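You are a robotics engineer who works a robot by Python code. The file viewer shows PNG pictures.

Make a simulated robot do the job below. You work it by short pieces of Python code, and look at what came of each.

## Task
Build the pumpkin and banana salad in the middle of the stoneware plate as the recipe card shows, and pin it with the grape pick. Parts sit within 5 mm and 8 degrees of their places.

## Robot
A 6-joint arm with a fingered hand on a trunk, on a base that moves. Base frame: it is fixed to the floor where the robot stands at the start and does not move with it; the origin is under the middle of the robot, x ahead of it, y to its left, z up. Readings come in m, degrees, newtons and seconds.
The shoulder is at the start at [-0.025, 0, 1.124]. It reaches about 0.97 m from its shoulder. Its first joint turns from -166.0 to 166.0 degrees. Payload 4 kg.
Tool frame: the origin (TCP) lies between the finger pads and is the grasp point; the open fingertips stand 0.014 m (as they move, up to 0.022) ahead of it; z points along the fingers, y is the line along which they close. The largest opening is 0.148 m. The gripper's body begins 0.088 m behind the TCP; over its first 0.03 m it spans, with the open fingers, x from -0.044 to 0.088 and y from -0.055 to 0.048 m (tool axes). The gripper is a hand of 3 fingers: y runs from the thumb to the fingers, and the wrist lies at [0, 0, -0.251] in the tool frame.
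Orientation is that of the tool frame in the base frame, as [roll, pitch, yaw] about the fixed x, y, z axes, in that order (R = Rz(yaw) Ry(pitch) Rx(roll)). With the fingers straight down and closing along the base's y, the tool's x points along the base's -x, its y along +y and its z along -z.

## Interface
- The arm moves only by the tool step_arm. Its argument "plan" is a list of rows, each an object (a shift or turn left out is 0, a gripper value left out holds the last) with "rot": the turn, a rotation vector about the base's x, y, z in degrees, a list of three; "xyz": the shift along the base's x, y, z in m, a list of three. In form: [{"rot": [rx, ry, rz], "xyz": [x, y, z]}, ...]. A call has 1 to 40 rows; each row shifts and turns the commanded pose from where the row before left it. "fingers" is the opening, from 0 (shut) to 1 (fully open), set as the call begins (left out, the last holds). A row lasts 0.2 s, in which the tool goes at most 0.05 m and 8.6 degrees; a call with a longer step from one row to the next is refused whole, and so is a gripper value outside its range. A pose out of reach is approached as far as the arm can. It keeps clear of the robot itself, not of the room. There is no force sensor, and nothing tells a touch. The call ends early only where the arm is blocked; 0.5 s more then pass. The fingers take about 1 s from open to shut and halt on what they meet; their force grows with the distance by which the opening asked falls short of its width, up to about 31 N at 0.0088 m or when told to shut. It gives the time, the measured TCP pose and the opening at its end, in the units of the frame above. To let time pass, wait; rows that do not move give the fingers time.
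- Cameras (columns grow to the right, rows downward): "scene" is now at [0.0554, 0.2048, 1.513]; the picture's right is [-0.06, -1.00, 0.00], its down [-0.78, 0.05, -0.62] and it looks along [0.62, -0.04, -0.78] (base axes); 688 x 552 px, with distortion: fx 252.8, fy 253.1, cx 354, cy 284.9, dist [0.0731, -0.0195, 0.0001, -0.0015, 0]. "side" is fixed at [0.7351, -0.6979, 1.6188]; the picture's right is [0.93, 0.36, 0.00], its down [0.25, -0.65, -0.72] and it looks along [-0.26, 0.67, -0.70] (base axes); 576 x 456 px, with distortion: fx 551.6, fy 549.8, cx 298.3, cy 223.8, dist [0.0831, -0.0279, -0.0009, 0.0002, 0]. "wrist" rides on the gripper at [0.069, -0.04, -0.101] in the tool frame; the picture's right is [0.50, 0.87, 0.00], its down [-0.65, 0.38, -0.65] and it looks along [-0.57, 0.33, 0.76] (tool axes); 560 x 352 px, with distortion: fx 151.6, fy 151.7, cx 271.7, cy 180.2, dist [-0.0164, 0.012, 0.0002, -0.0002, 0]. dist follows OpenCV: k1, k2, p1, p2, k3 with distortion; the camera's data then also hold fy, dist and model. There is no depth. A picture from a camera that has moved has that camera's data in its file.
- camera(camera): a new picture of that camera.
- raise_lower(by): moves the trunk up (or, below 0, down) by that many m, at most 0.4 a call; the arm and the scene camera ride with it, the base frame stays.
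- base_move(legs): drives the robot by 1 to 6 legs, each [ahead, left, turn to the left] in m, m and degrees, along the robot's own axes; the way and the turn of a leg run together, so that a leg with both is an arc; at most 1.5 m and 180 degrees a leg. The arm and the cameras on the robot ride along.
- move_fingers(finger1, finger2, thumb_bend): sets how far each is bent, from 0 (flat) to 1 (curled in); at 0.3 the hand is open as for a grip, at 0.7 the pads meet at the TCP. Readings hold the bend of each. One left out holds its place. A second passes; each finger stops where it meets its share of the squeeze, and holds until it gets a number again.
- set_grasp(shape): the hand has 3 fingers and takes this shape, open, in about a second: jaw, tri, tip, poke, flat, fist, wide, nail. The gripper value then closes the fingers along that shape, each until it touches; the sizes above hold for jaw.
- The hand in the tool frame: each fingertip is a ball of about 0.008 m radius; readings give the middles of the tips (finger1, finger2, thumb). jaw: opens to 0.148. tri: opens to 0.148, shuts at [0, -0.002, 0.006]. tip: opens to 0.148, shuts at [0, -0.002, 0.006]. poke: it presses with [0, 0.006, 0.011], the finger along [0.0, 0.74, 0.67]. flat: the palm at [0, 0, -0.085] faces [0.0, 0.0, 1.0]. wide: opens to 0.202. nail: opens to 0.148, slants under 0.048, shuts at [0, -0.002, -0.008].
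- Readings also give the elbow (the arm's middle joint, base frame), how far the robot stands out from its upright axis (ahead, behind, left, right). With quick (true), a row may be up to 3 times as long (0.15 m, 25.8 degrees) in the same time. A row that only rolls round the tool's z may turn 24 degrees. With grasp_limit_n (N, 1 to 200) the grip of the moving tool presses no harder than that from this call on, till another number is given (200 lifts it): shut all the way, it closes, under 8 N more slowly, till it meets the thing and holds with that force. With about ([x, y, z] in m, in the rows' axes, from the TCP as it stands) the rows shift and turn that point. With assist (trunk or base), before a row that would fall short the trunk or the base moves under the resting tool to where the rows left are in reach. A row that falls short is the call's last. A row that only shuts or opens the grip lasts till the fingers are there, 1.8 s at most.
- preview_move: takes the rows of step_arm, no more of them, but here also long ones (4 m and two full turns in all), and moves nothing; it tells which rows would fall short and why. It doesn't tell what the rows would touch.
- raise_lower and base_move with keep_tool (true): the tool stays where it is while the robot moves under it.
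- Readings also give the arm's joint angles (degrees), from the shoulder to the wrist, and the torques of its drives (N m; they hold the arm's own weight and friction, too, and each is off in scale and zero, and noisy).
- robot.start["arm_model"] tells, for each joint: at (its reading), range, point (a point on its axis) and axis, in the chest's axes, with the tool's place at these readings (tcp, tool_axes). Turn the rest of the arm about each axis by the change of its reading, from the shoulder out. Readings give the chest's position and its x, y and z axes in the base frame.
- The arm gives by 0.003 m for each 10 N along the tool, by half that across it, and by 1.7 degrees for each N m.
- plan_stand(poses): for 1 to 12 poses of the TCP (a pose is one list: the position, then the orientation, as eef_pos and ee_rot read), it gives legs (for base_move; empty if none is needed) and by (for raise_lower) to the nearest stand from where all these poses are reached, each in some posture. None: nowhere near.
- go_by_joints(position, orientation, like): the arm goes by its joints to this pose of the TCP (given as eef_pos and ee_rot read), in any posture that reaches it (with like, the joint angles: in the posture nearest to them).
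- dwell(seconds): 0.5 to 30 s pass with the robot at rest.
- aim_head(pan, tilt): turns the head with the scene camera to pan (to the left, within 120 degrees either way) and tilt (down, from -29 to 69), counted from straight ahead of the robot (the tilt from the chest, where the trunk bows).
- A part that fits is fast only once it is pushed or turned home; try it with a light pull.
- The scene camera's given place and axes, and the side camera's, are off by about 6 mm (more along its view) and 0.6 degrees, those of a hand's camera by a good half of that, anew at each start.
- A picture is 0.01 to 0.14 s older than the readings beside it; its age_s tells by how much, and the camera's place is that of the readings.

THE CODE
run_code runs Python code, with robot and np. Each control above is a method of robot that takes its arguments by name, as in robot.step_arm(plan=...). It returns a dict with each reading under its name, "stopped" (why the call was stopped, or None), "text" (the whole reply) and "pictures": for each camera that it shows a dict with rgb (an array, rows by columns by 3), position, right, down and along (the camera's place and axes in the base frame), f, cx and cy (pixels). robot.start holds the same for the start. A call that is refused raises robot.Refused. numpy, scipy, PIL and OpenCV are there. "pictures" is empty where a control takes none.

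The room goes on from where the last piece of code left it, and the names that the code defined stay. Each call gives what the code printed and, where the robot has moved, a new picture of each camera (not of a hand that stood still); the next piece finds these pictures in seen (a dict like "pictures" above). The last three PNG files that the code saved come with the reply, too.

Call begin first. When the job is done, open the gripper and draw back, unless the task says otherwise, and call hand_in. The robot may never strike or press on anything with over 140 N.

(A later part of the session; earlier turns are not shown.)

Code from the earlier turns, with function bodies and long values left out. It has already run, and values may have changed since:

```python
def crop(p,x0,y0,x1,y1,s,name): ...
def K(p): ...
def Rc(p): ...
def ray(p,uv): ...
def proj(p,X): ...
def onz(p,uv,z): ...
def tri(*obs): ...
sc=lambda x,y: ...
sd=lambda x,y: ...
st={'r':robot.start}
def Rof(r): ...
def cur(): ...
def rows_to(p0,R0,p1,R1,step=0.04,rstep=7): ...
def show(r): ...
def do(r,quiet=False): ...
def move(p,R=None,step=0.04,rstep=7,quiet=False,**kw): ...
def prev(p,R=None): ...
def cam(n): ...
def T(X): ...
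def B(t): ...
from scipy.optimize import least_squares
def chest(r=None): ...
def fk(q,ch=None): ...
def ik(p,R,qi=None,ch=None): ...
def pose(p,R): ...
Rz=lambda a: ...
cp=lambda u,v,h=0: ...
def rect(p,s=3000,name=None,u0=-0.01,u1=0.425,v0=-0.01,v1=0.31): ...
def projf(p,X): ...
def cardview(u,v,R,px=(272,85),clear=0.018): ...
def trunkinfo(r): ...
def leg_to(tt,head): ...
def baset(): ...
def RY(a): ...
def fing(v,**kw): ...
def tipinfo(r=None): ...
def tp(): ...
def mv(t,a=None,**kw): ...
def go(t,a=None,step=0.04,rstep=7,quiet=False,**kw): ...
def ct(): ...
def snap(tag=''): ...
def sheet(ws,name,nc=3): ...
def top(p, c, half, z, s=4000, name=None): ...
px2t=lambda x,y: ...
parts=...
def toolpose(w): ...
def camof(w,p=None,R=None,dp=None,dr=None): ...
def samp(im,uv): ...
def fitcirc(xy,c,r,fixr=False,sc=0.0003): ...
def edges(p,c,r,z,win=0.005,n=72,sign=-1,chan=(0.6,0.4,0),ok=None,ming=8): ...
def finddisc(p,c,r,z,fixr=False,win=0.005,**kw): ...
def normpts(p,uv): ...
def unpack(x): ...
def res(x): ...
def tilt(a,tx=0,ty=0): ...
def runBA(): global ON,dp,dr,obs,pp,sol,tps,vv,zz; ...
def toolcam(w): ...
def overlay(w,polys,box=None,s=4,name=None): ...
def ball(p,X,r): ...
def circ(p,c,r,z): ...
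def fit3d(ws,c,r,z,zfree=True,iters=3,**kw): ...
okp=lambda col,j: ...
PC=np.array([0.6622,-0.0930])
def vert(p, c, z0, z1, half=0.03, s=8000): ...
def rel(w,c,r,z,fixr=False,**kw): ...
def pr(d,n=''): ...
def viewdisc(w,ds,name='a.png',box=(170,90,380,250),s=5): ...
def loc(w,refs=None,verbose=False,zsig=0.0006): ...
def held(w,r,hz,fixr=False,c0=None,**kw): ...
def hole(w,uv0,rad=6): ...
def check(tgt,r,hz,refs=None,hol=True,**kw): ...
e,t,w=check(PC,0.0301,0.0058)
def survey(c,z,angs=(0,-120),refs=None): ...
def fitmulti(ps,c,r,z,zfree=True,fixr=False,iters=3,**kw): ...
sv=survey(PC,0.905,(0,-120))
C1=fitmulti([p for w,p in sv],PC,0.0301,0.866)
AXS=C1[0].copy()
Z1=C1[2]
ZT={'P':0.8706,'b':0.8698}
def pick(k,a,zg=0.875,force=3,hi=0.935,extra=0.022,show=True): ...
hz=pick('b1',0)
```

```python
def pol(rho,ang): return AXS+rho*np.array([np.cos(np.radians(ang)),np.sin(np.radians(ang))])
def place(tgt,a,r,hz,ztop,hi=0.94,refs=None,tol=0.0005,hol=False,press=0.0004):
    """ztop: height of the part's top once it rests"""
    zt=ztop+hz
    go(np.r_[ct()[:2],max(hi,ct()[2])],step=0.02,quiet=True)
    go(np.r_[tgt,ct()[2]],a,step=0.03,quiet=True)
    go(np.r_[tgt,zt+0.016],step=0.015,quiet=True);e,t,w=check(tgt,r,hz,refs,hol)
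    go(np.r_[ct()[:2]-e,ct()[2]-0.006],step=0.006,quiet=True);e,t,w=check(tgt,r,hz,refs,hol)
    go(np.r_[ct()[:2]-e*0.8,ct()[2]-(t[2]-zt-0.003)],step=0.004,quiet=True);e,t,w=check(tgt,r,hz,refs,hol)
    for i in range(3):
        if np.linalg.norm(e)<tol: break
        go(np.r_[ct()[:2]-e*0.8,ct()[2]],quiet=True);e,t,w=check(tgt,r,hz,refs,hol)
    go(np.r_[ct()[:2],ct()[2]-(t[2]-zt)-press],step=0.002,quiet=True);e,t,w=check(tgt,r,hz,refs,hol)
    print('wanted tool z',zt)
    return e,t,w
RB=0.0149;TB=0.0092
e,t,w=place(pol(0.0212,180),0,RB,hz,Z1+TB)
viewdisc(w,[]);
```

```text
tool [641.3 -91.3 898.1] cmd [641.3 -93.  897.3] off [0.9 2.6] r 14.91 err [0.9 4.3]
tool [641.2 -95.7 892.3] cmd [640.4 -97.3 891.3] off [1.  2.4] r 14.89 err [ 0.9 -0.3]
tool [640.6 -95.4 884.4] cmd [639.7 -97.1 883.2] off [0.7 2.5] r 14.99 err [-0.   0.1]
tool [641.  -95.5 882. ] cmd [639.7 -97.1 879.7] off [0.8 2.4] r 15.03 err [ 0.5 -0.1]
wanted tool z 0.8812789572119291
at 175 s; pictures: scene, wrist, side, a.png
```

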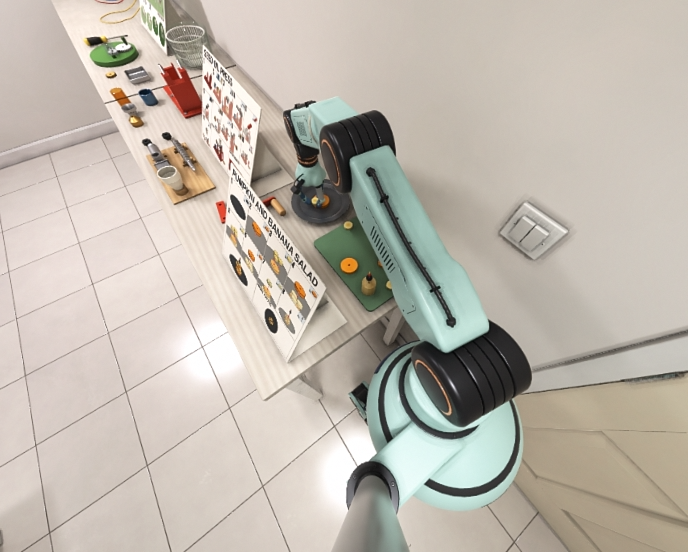

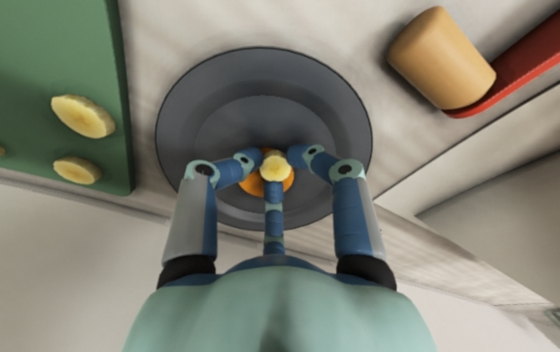

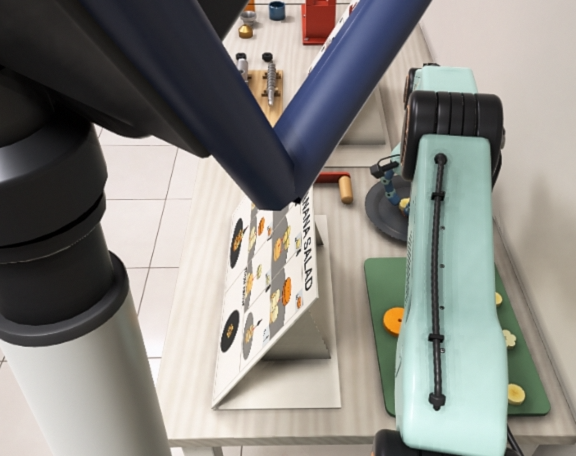

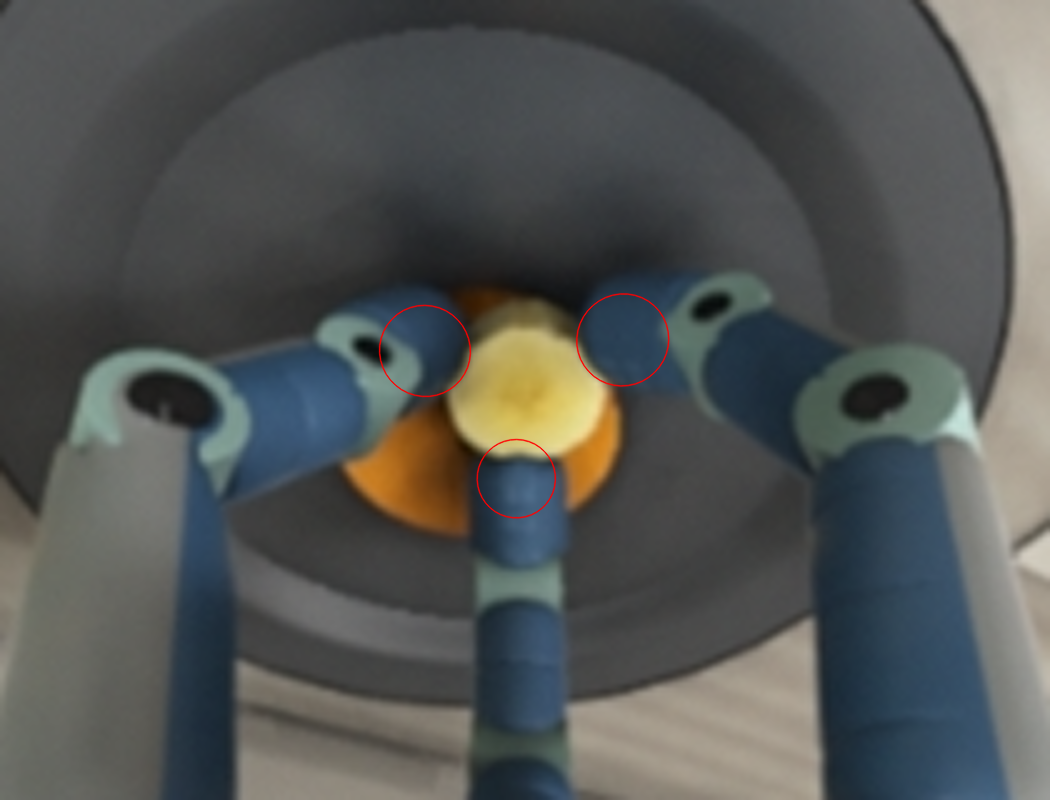

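```python
tipinfo();fing(0.225);tipinfo();e,t,w=check(pol(0.0212,180),RB,hz,hol=False);im1=viewdisc(w,[],None,s=4)
go(ct()+[0,0,0.004],step=0.002,quiet=True);w=snap();im2=viewdisc(w,[],None,s=4)
go(ct()+[0,0,0.02],step=0.005,quiet=True);fing(0.6)
sheet([im1,im2],'a.png',2)
sv=survey(AXS,0.915,(0,-120))
okb=lambda col,j: (col[:min(len(col),j+20),2]<col[:min(len(col),j+20),0]+12).all()
BK=dict(chan=(0,0.6,0.4),ok=okb,win=0.004)
Bn=fitmulti([p for w,p in sv],pol(0.0212,180),RB,0.8755,**BK);print((Bn[0]-AXS)*1000)
sheet([top(p,AXS,0.05,0.8755,5000) for w,p in sv],'b.png',2)
```

```text
gap 0.0241 bend [0.62, 0.63, 0.64] tips [[0.019, 0.0102, 0.0057], [-0.019, 0.0107, 0.006], [-0.0001, -0.0189, 0.0056]] rad [0.0216 0.0218 0.0189]
gap 0.0328 bend [0.6, 0.61, 0.62] tips [[0.0219, 0.0129, 0.0069], [-0.022, 0.0126, 0.0059], [0.0001, -0.0231, 0.0057]] rad [0.0254 0.0254 0.0231]
tool [640.7 -95.6 881.5] cmd [639.7 -97.1 879.7] off [0.4 2.3] r 15.02 err [-0.1 -0.4]
loc off [ 0.39 -0.69  0.43] n [143] med 0.19
loc off [-0.07 -0.7   0.31] n [152] med 0.15
c-PC [-21.92  -0.63] r 14.92 z 875.50 n 144 med 0.20
[-22.2069  -0.6147]
at 184 s; pictures: scene, wrist, side, a.png, b.png
```

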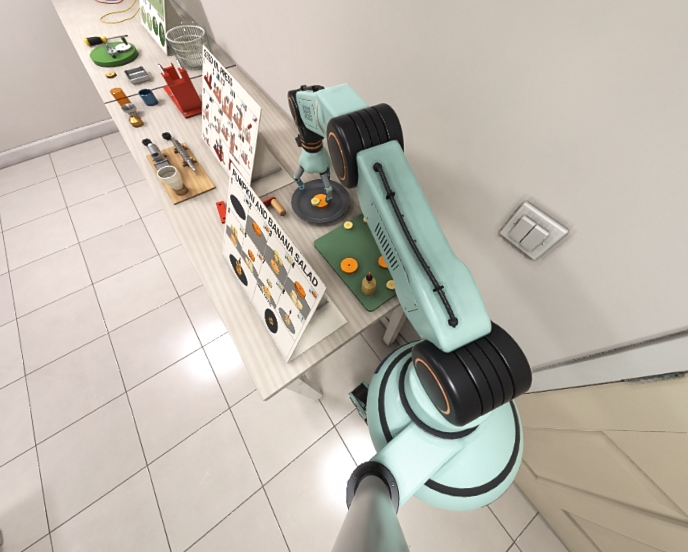

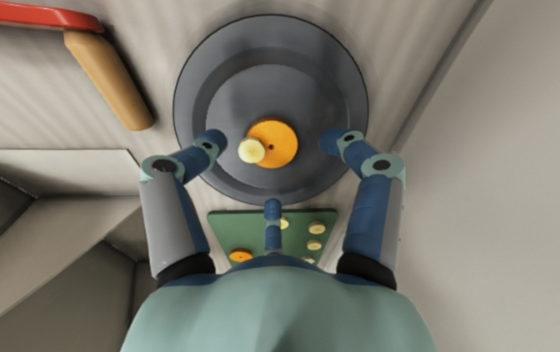

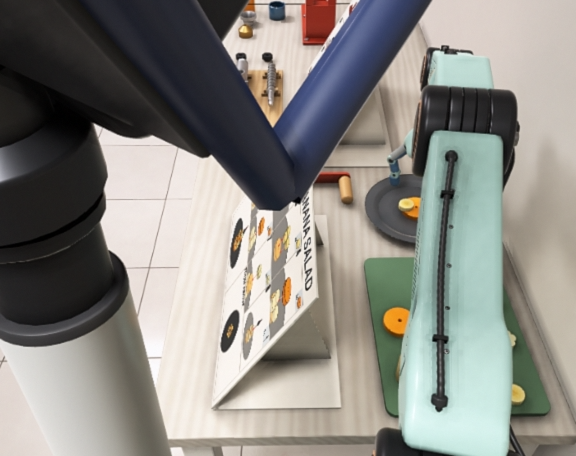

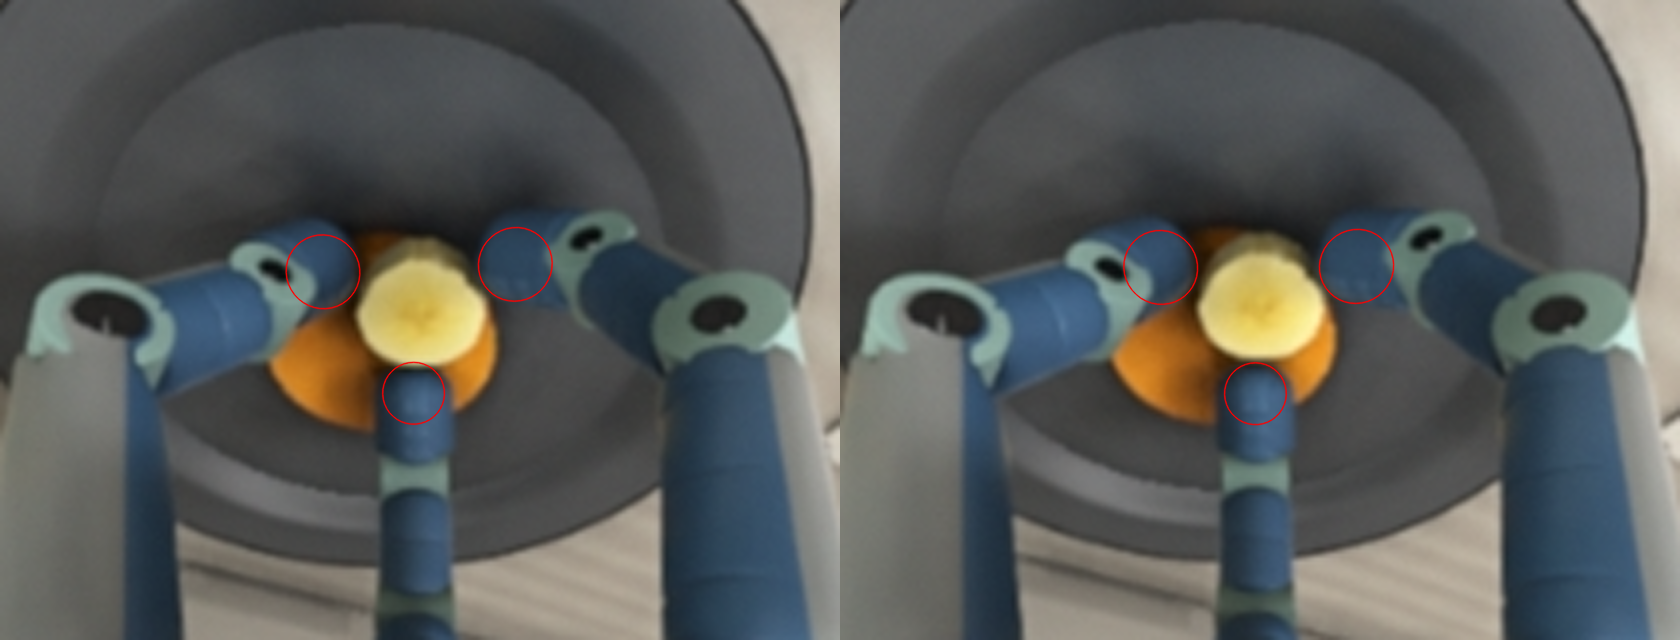

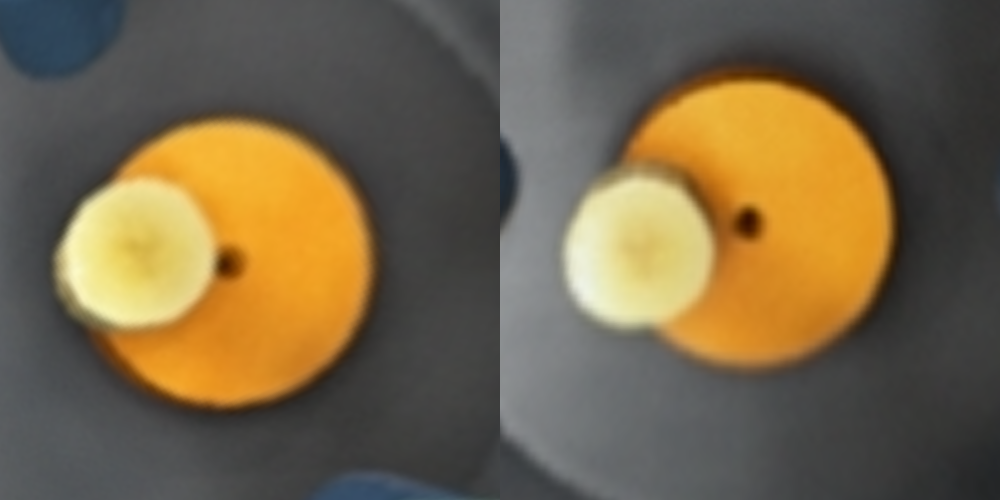

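```python
TB=0.0098;ZT['b']=0.8702
hz=pick('b2',0,hi=0.93)
e,t,w=place(pol(0.0215,60),0,RB,hz,Z1+TB,hi=0.93)
viewdisc(w,[],'b.png');
```

```text
b2 c [ 676.6 -245.1] r 14.7 n 71 rms 0.24 off from tool [-2.4 -2.7] tool [ 679.  -242.3  896.5] cmd [ 677.4 -243.9  897. ]
b2 c [ 676.7 -243.8] r 14.7 n 71 rms 0.26 off from tool [0.5 0.3] tool [ 676.2 -244.1  874.8] cmd [ 675.  -246.7  875. ]
gap 0.0266 bend [0.62, 0.64, 0.63] tips [[0.0203, 0.0114, 0.0063], [-0.0174, 0.01, 0.0059], [0.0003, -0.0204, 0.0066]] rad [0.0233 0.0201 0.0204]
b2 c [ 673.6 -244.9] r 14.8 n 46 rms 0.34 off from tool [-2.4 -0.5] tool [ 676.  -244.3  874.7] cmd [ 675.  -246.7  875. ]
hz 0.0044783019945089375 held off [-2.4453 -0.4426] r 14.873069577268334 45 gap 0.0265
tool [674.6 -73.5 896.9] cmd [673.2 -74.4 896. ] off [-2.2 -0. ] r 14.73 err [-0.9  0.9]
tool [675.5 -74.1 891. ] cmd [674.1 -75.3 890. ] off [-2.3 -0.1] r 14.81 err [-0.1  0.2]
tool [675.6 -73.8 882.7] cmd [674.2 -75.4 882. ] off [-2.3 -0.1] r 14.80 err [0.1 0.5]
tool [675.7 -73.8 882.7] cmd [674.1 -75.8 882. ] off [-2.3 -0.1] r 14.82 err [0.2 0.5]
tool [675.4 -74.5 882.5] cmd [673.9 -76.2 882. ] off [-2.3 -0.1] r 14.80 err [-0.1 -0.2]
tool [675.  -74.6 881.7] cmd [673.9 -76.2 879. ] off [-2.2  0. ] r 14.88 err [-0.4 -0.2]
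wanted tool z 0.8799952389815605
at 200 s; pictures: scene, wrist, side, a.png, b.png
```

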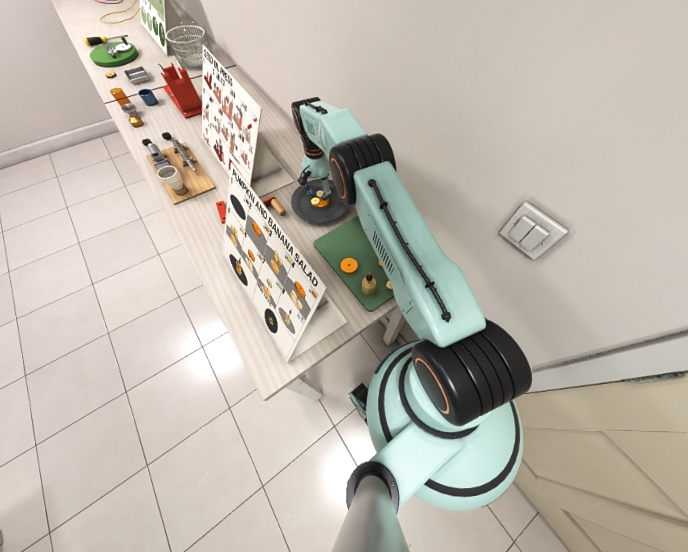

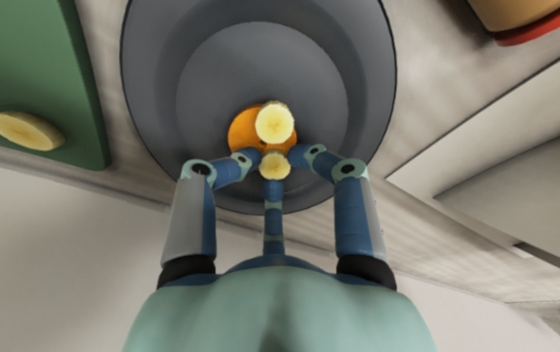

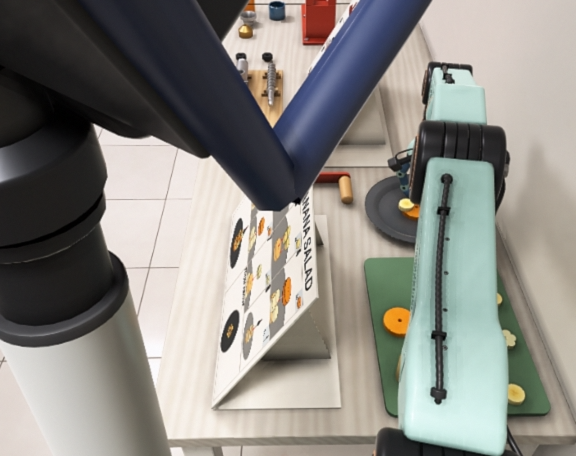

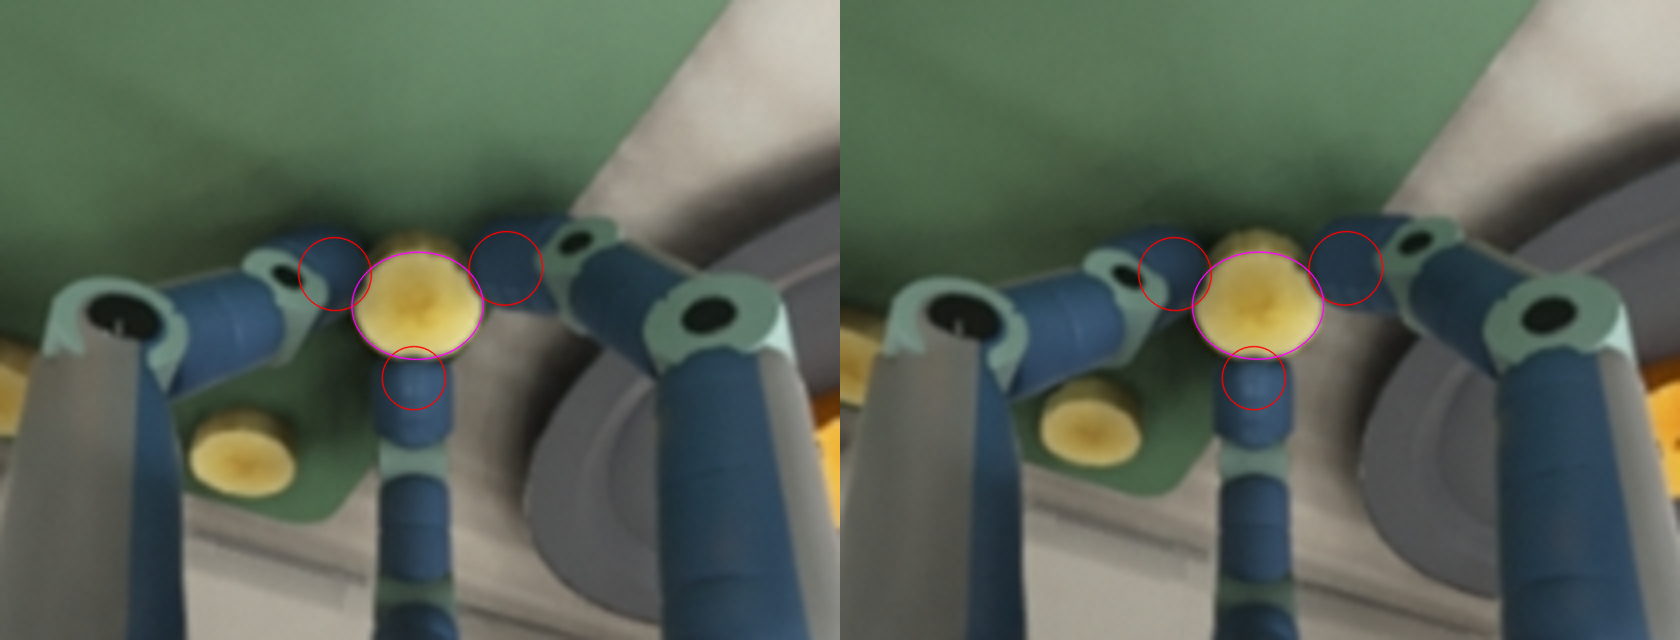

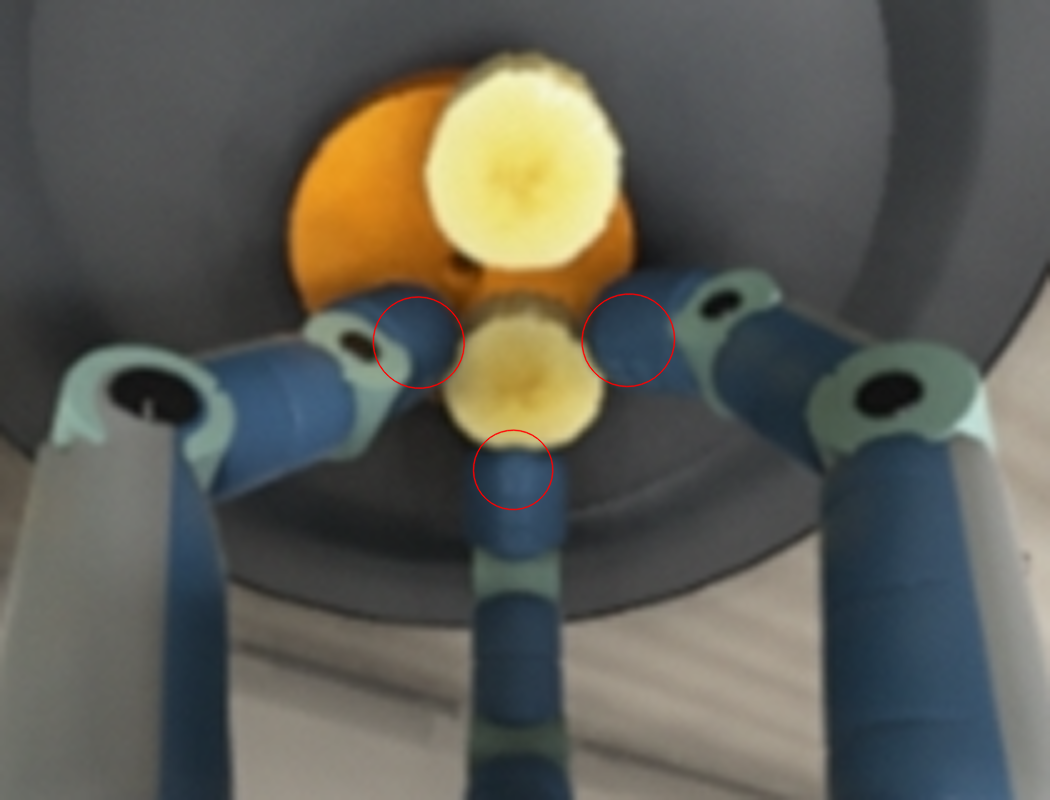

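```python
go(ct()+[0,0,0.0015],quiet=True);e,t,w=check(pol(0.0215,60),RB,hz,hol=False)
fing(0.26);tipinfo();e,t,w=check(pol(0.0215,60),RB,hz,hol=False)
go(ct()+[0,0,0.02],step=0.005,quiet=True);fing(0.6)
sv=survey(AXS,0.915,(0,-120))
def ring(sv,guess,z):
    out=[]
    for g in guess:
        b=fitmulti([p for w,p in sv],g,RB,z,**BK);v=(b[0]-AXS)*1000
        print('    rho %.1f ang %.1f'%(np.hypot(*v),np.degrees(np.arctan2(v[1],v[0]))%360));out.append(b[0])
    return out
L1=ring(sv,[Bn[0],pol(0.0215,60)],0.8755)
oko=lambda col,j: (col[:min(len(col),j+25),2]<100).all() and (col[:j,0]>col[:j,2]+60).all() and (col[j:,2]<col[j:,0]+12).all()
fitmulti([p for w,p in sv],AXS,0.0302,Z1,ok=oko,win=0.003)
sheet([top(p,AXS,0.05,0.8755,5000) for w,p in sv],'b.png',2)
```

```text
tool [675.1 -74.6 881.6] cmd [673.9 -76.2 880.5] off [-2.1  0.1] r 14.85 err [-0.3 -0.2]
gap 0.0381 bend [0.6, 0.6, 0.6] tips [[0.023, 0.0137, 0.0058], [-0.0245, 0.013, 0.006], [0.0002, -0.0271, 0.0055]] rad [0.0268 0.0277 0.0271]
tool [675.1 -74.7 881.6] cmd [673.9 -76.2 880.5] off [-2.  -0.1] r 14.76 err [-0.1 -0.4]
loc off [-0.13 -1.13  0.96] n [144] med 0.17
loc off [ 0.25 -1.02  0.85] n [152] med 0.18
c-PC [-21.91  -0.73] r 14.89 z 875.77 n 144 med 0.20
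    rho 22.2 ang 181.8
c-PC [11.6  18.82] r 14.99 z 875.96 n 144 med 0.20
    rho 22.0 ang 59.0
c-PC [ 0.32 -0.01] r 30.30 z 865.54 n 90 med 0.10
at 208 s; pictures: scene, wrist, side, b.png
```

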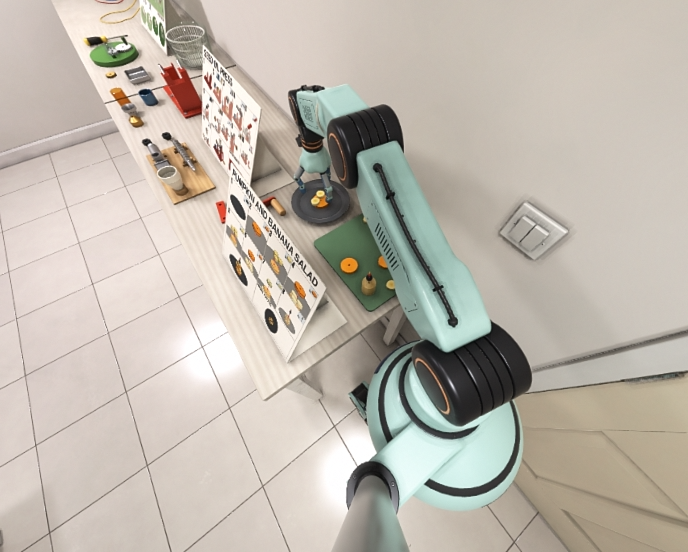

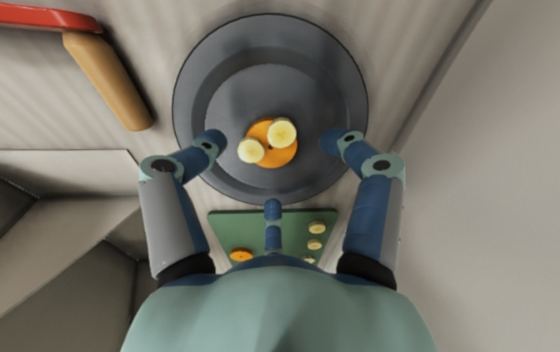

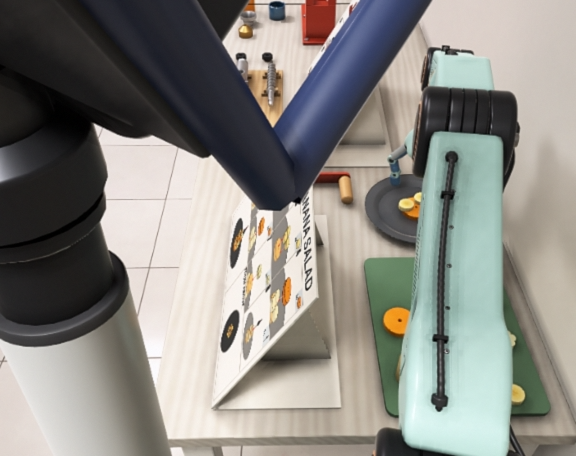

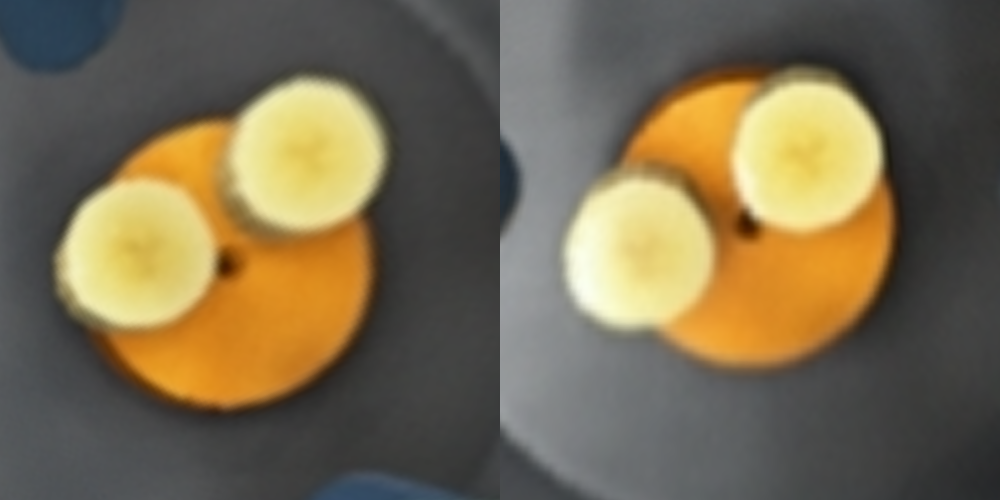

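```python
fing(0.35)
hz=pick('b3',-90,hi=0.93,zg=0.876)
tg=pol(0.0265,300.5)
zt=Z1+0.010+hz
go(np.r_[ct()[:2],0.93],step=0.02,quiet=True);go(np.r_[tg,0.93],step=0.03,quiet=True)
go(np.r_[tg,zt+0.018],step=0.015,quiet=True);e,t,w=check(tg,RB,hz,hol=False)
go(np.r_[ct()[:2]-e,ct()[2]-0.008],step=0.006,quiet=True);e,t,w=check(tg,RB,hz,hol=False)
viewdisc(w,[],'b.png');
```

```text
b3 c [ 746.4 -260. ] r 14.7 n 67 rms 0.28 off from tool [-2.3 -1.7] tool [ 748.7 -258.3  896.6] cmd [ 746.9 -260.5  897. ]
b3 c [ 746.6 -259.7] r 14.6 n 67 rms 0.24 off from tool [ 0.3 -0.6] tool [ 746.3 -259.1  875.9] cmd [ 744.6 -262.2  876. ]
gap 0.0273 bend [0.64, 0.63, 0.62] tips [[0.0174, 0.009, 0.0061], [-0.018, 0.0096, 0.0061], [0.0, -0.023, 0.0056]] rad [0.0196 0.0204 0.023 ]
b3 c [ 744.1 -260. ] r 14.7 n 40 rms 0.25 off from tool [-2.1 -0.8] tool [ 746.2 -259.3  876.1] cmd [ 744.6 -262.2  876. ]
hz 0.005874982770362469 held off [-2.0393 -0.6271] r 14.745930772090638 40 gap 0.0274
tool [ 677.5 -113.2  901.6] cmd [ 675.9 -115.8  899.6] off [-1.6 -0.9] r 14.59 err [-0.1  1.7]
tool [ 677.6 -115.2  893.1] cmd [ 676.  -117.5  891.6] off [-1.7 -0.8] r 14.64 err [ 0.  -0.2]
at 221 s; pictures: scene, wrist, side, a.png, b.png
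```

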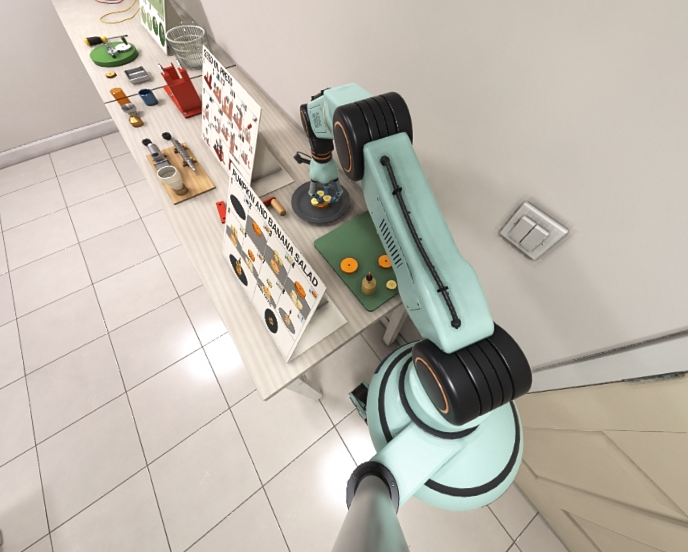

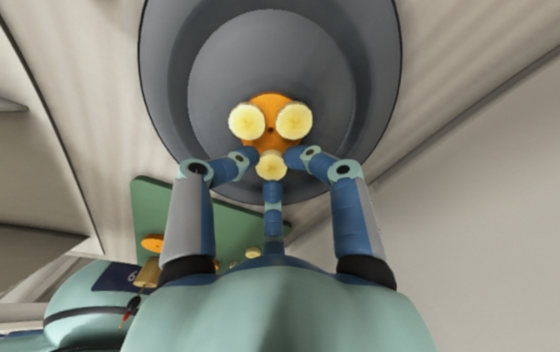

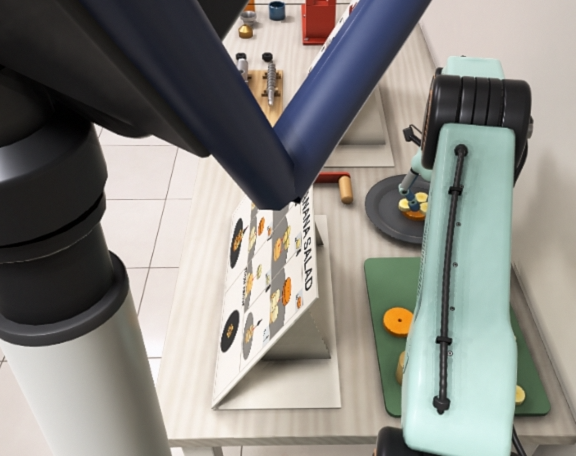

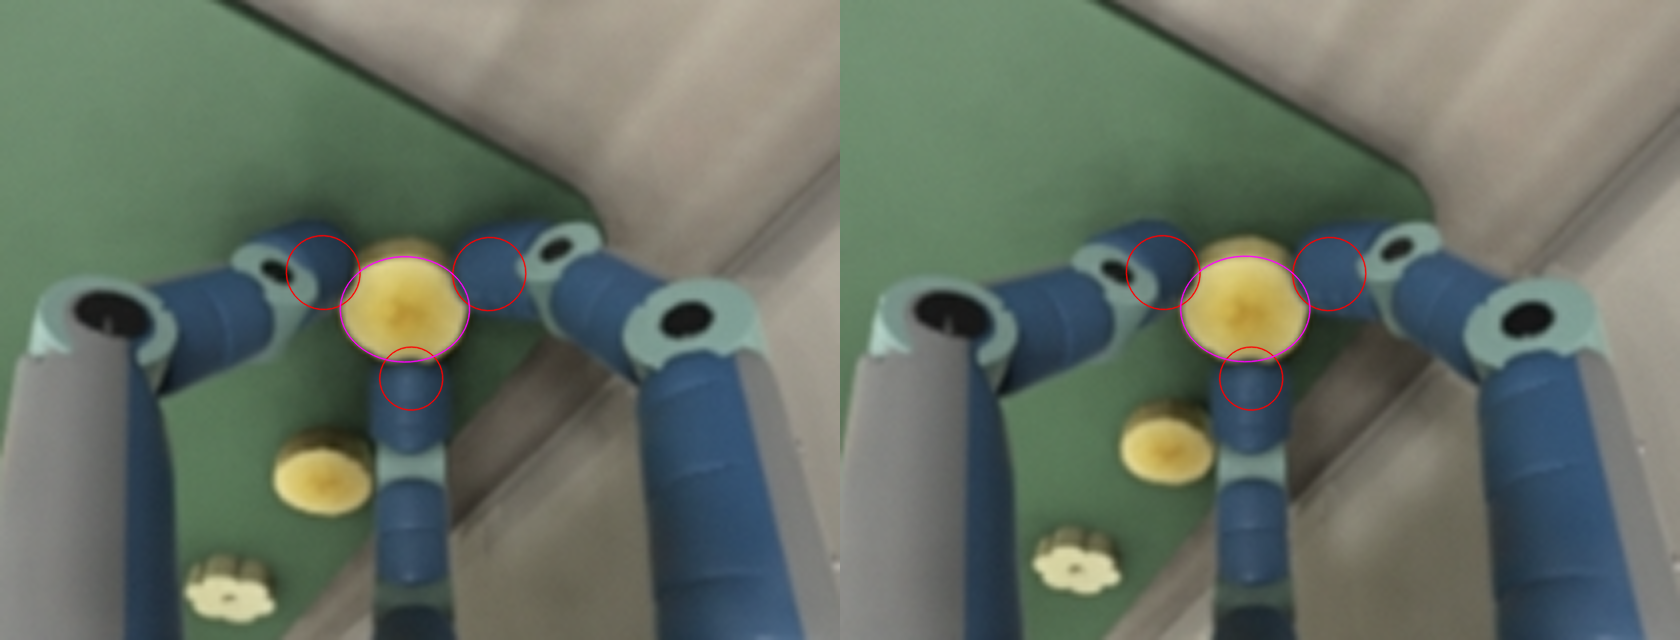

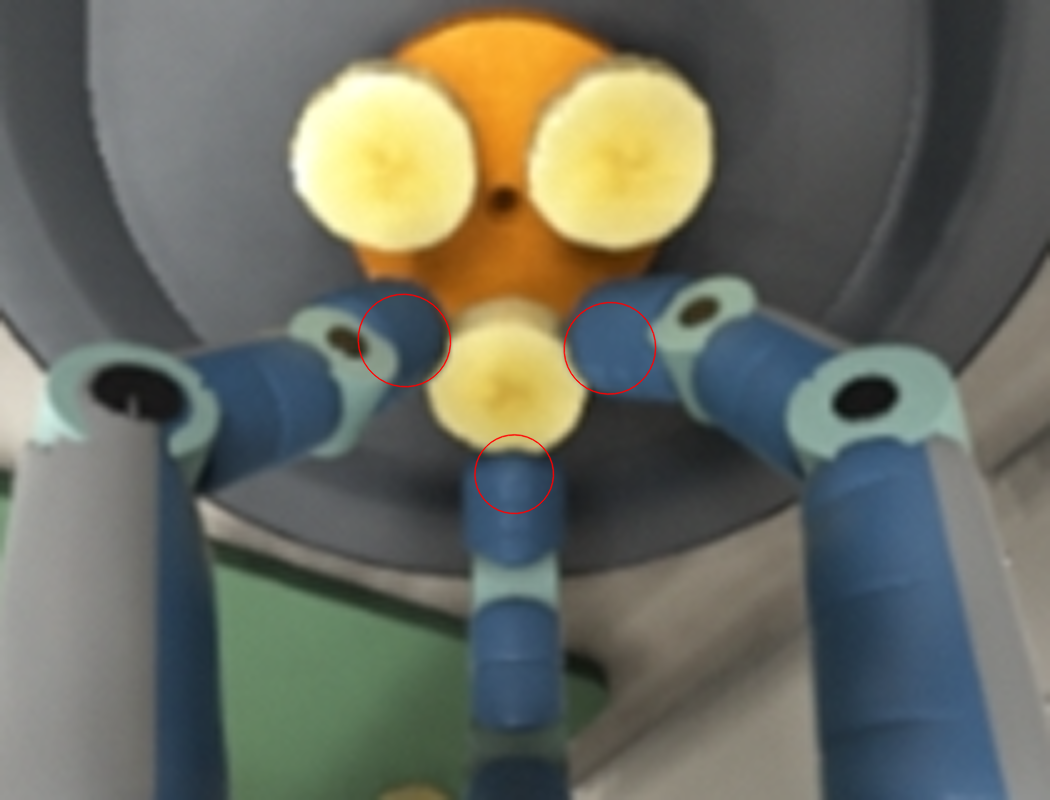

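```python
def nb(w,guess,z):
    p,t=loc(w);s=''
    for g in guess:
        d=finddisc(p,g,RB,z,fixr=True,chan=(0,0.6,0.4),ok=okb,win=0.003)
        s+=' %s'%(None if d is None else np.round((d['c']-g)*1000,1))
    print('     neighbours moved',s)
nb(w,L1,0.8758)
ims=[]
for dz in (0.004,0.003,0.002,0.002):
    go(np.r_[ct()[:2]-e*0.5,ct()[2]-dz],step=0.002,quiet=True);e,t,w=check(tg,RB,hz,hol=False);nb(w,L1,0.8758)
viewdisc(w,[],'b.png');print(zt)
```

```text
neighbours moved  [-0.2 -0. ] [-0.2  0.2]
tool [ 678.3 -114.3  889.5] cmd [ 676.  -117.4  887.6] off [-1.4 -0.9] r 14.65 err [0.9 0.6]
     neighbours moved  [-0.1  0. ] [-0.1  0.2]
tool [ 677.9 -115.2  885.6] cmd [ 675.6 -117.7  884.6] off [-1.4 -0.9] r 14.66 err [ 0.6 -0.3]
     neighbours moved  [-0.1 -0.1] [-0.1  0.2]
tool [ 677.  -114.7  884.2] cmd [ 675.3 -117.6  882.6] off [-1.5 -0.4] r 14.77 err [-0.4  0.8]
     neighbours moved  [-0.1 -0.1] [-0.2  0.1]
tool [ 677.2 -115.8  882.4] cmd [ 675.5 -118.   880.6] off [-1.4 -0.8] r 14.68 err [-0.2 -0.8]
     neighbours moved  [-0.1  0. ] [-0.2  0.3]
0.881591919757414
at 224 s; pictures: scene, wrist, side, b.png
```

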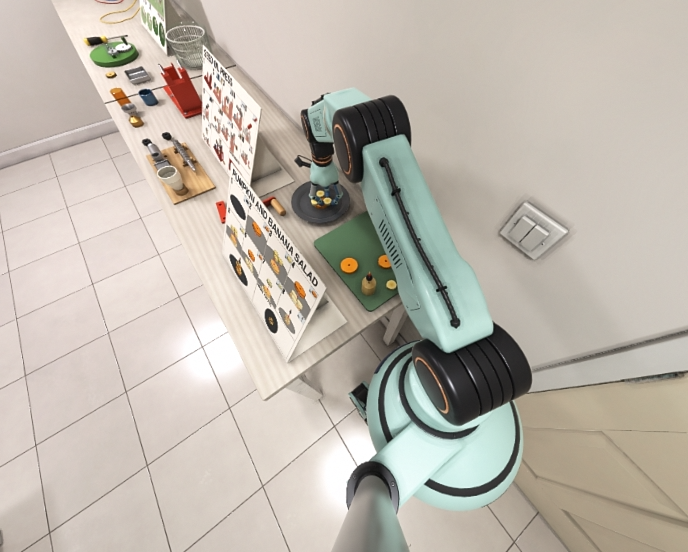

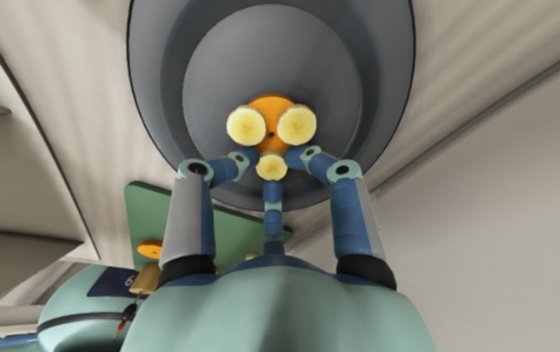

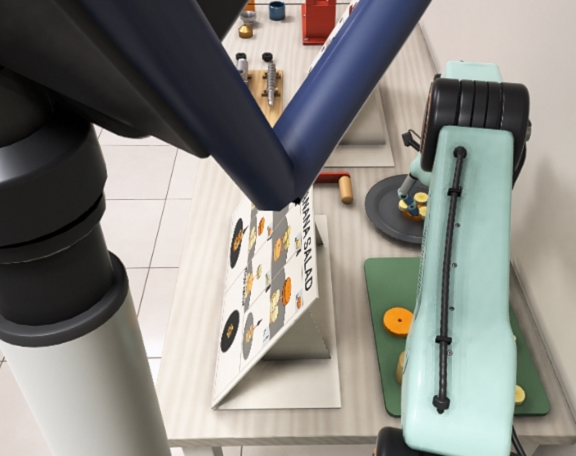

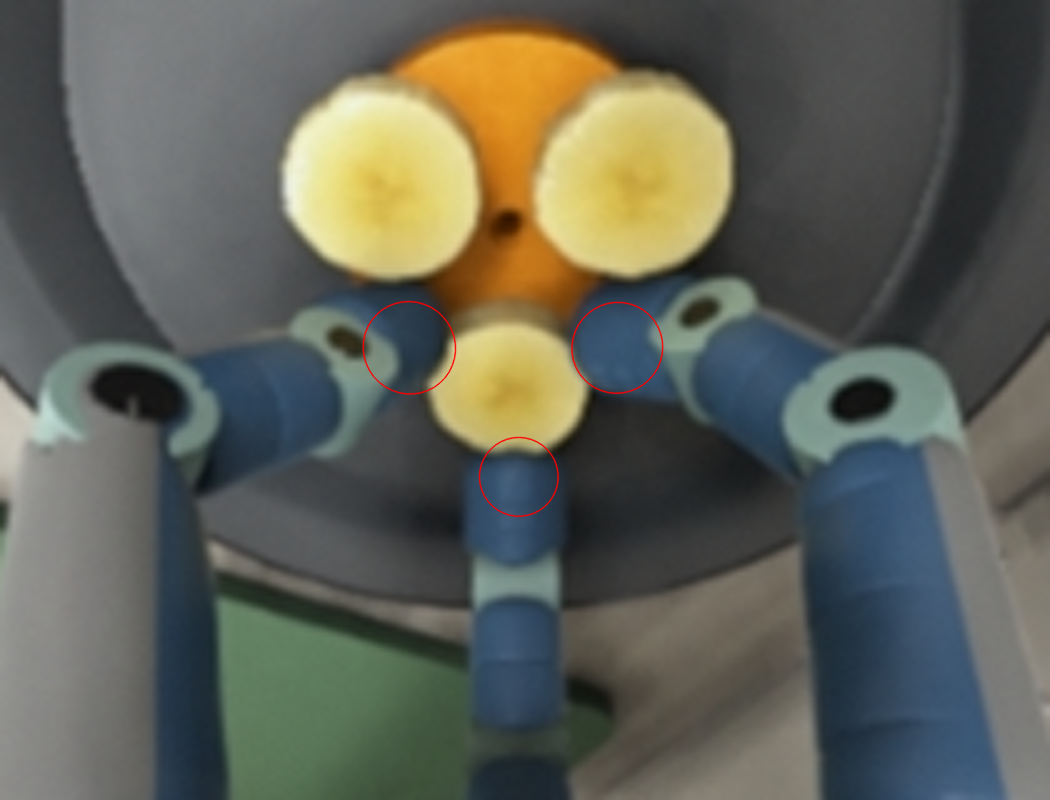

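```python
u=-np.array([np.cos(np.radians(300.5)),np.sin(np.radians(300.5))])
for i in range(3):
    go(np.r_[ct()[:2]+u*0.0011,ct()[2]],quiet=True);e,t,w=check(tg,RB,hz,hol=False);print('   rho',np.linalg.norm(tg+e-AXS)*1000);nb(w,L1,0.8758)
viewdisc(w,[],'b.png');
```

```text
tool [ 677.2 -114.8  882.3] cmd [ 674.9 -117.   880.6] off [-1.4 -1.3] r 14.71 err [-0.2 -0.2]
   rho 26.626328087815892
     neighbours moved  [-0.1 -0. ] [-0.1  0.2]
tool [ 676.7 -114.4  882.5] cmd [ 674.4 -116.1  880.6] off [-1.4 -1. ] r 14.71 err [-0.6  0.5]
   rho 25.785846799768674
     neighbours moved  [-0.1 -0.1] [-0.1  0.1]
tool [ 676.2 -113.2  882.3] cmd [ 673.8 -115.1  880.6] off [-1.4 -1.3] r 14.74 err [-1.1  1.4]
   rho 24.701460890265583
     neighbours moved  [-0.1 -0.1] [-0.1  0. ]
at 225 s; pictures: scene, wrist, side, b.png
```

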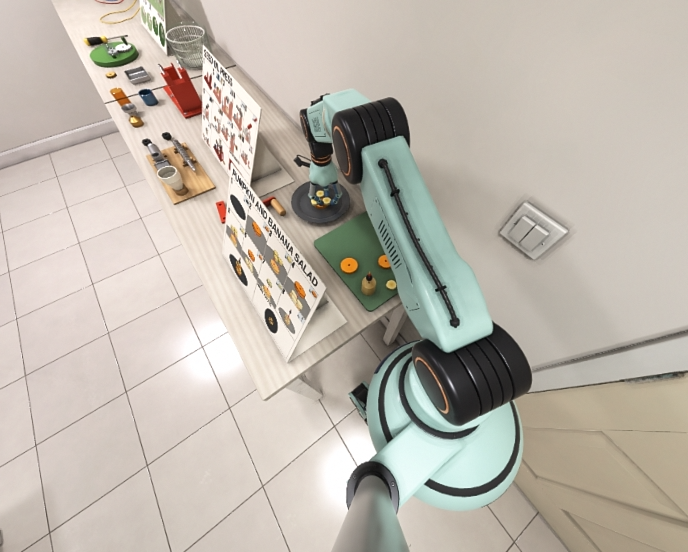

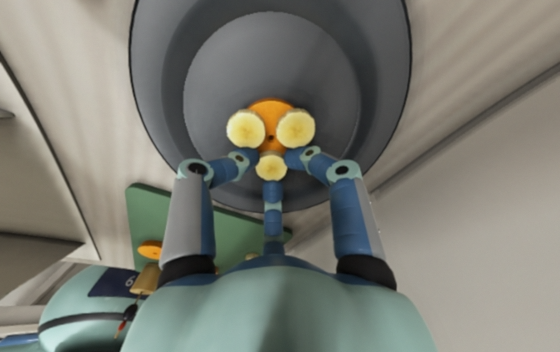

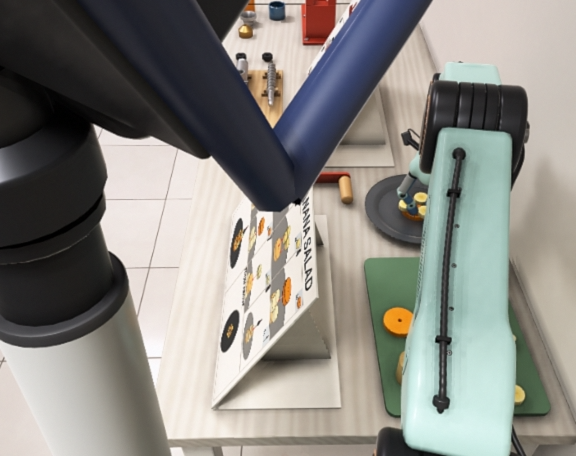

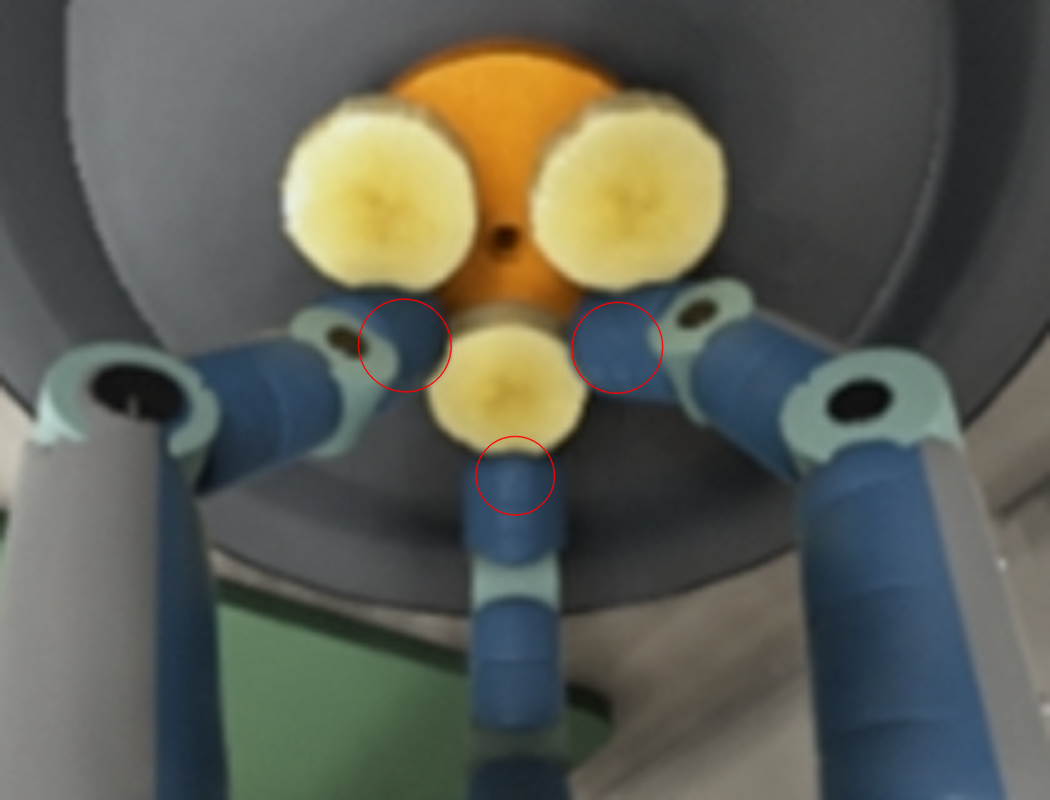

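```python
tg=tg+e
go(ct()+[0,0,-0.0009],quiet=True);e,t,w=check(tg,RB,hz,hol=False);nb(w,L1,0.8758)
fing(0.228);tipinfo();e,t,w=check(tg,RB,hz,hol=False);nb(w,L1,0.8758)
go(ct()+[0,0,0.02],step=0.004,quiet=True);fing(0.7)
sv=survey(AXS,0.915,(-90,30))
L1=ring(sv,L1+[tg],0.8757)
fitmulti([p for w,p in sv],AXS,0.0302,Z1,ok=oko,win=0.003,fixr=True,zfree=False)
sheet([top(p,AXS,0.05,0.8755,5000) for w,p in sv],'b.png',2)
```

```text
tool [ 676.  -112.9  882.3] cmd [ 673.8 -115.1  879.7] off [-1.4 -1.1] r 14.73 err [-0.2  0.4]
     neighbours moved  [-0.1 -0. ] [-0.2  0.1]
gap 0.0309 bend [0.63, 0.62, 0.61] tips [[0.0173, 0.0102, 0.0058], [-0.0195, 0.011, 0.0061], [0.0, -0.0227, 0.0043]] rad [0.0201 0.0224 0.0227]
tool [ 675.8 -113.1  881.6] cmd [ 673.8 -115.1  879.7] off [-0.9 -2.2] r 14.84 err [ 0.1 -0.8]
     neighbours moved  [-0.6  0.6] [-0.1  0.1]
loc off [-0.48 -0.41  0.64] n [154] med 0.15
loc off [ 0.01 -1.07  0.78] n [144] med 0.21
c-PC [-22.51  -0.1 ] r 14.95 z 875.88 n 144 med 0.21
    rho 22.8 ang 180.2
c-PC [11.45 18.87] r 15.00 z 875.97 n 144 med 0.22
    rho 21.9 ang 59.4
c-PC [ 12.96 -22.18] r 14.94 z 875.86 n 144 med 0.20
    rho 25.5 ang 299.8
c-PC [0.32 0.04] r 30.20 z 865.72 n 62 med 0.10
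at 234 s; pictures: scene, wrist, side, b.png
```

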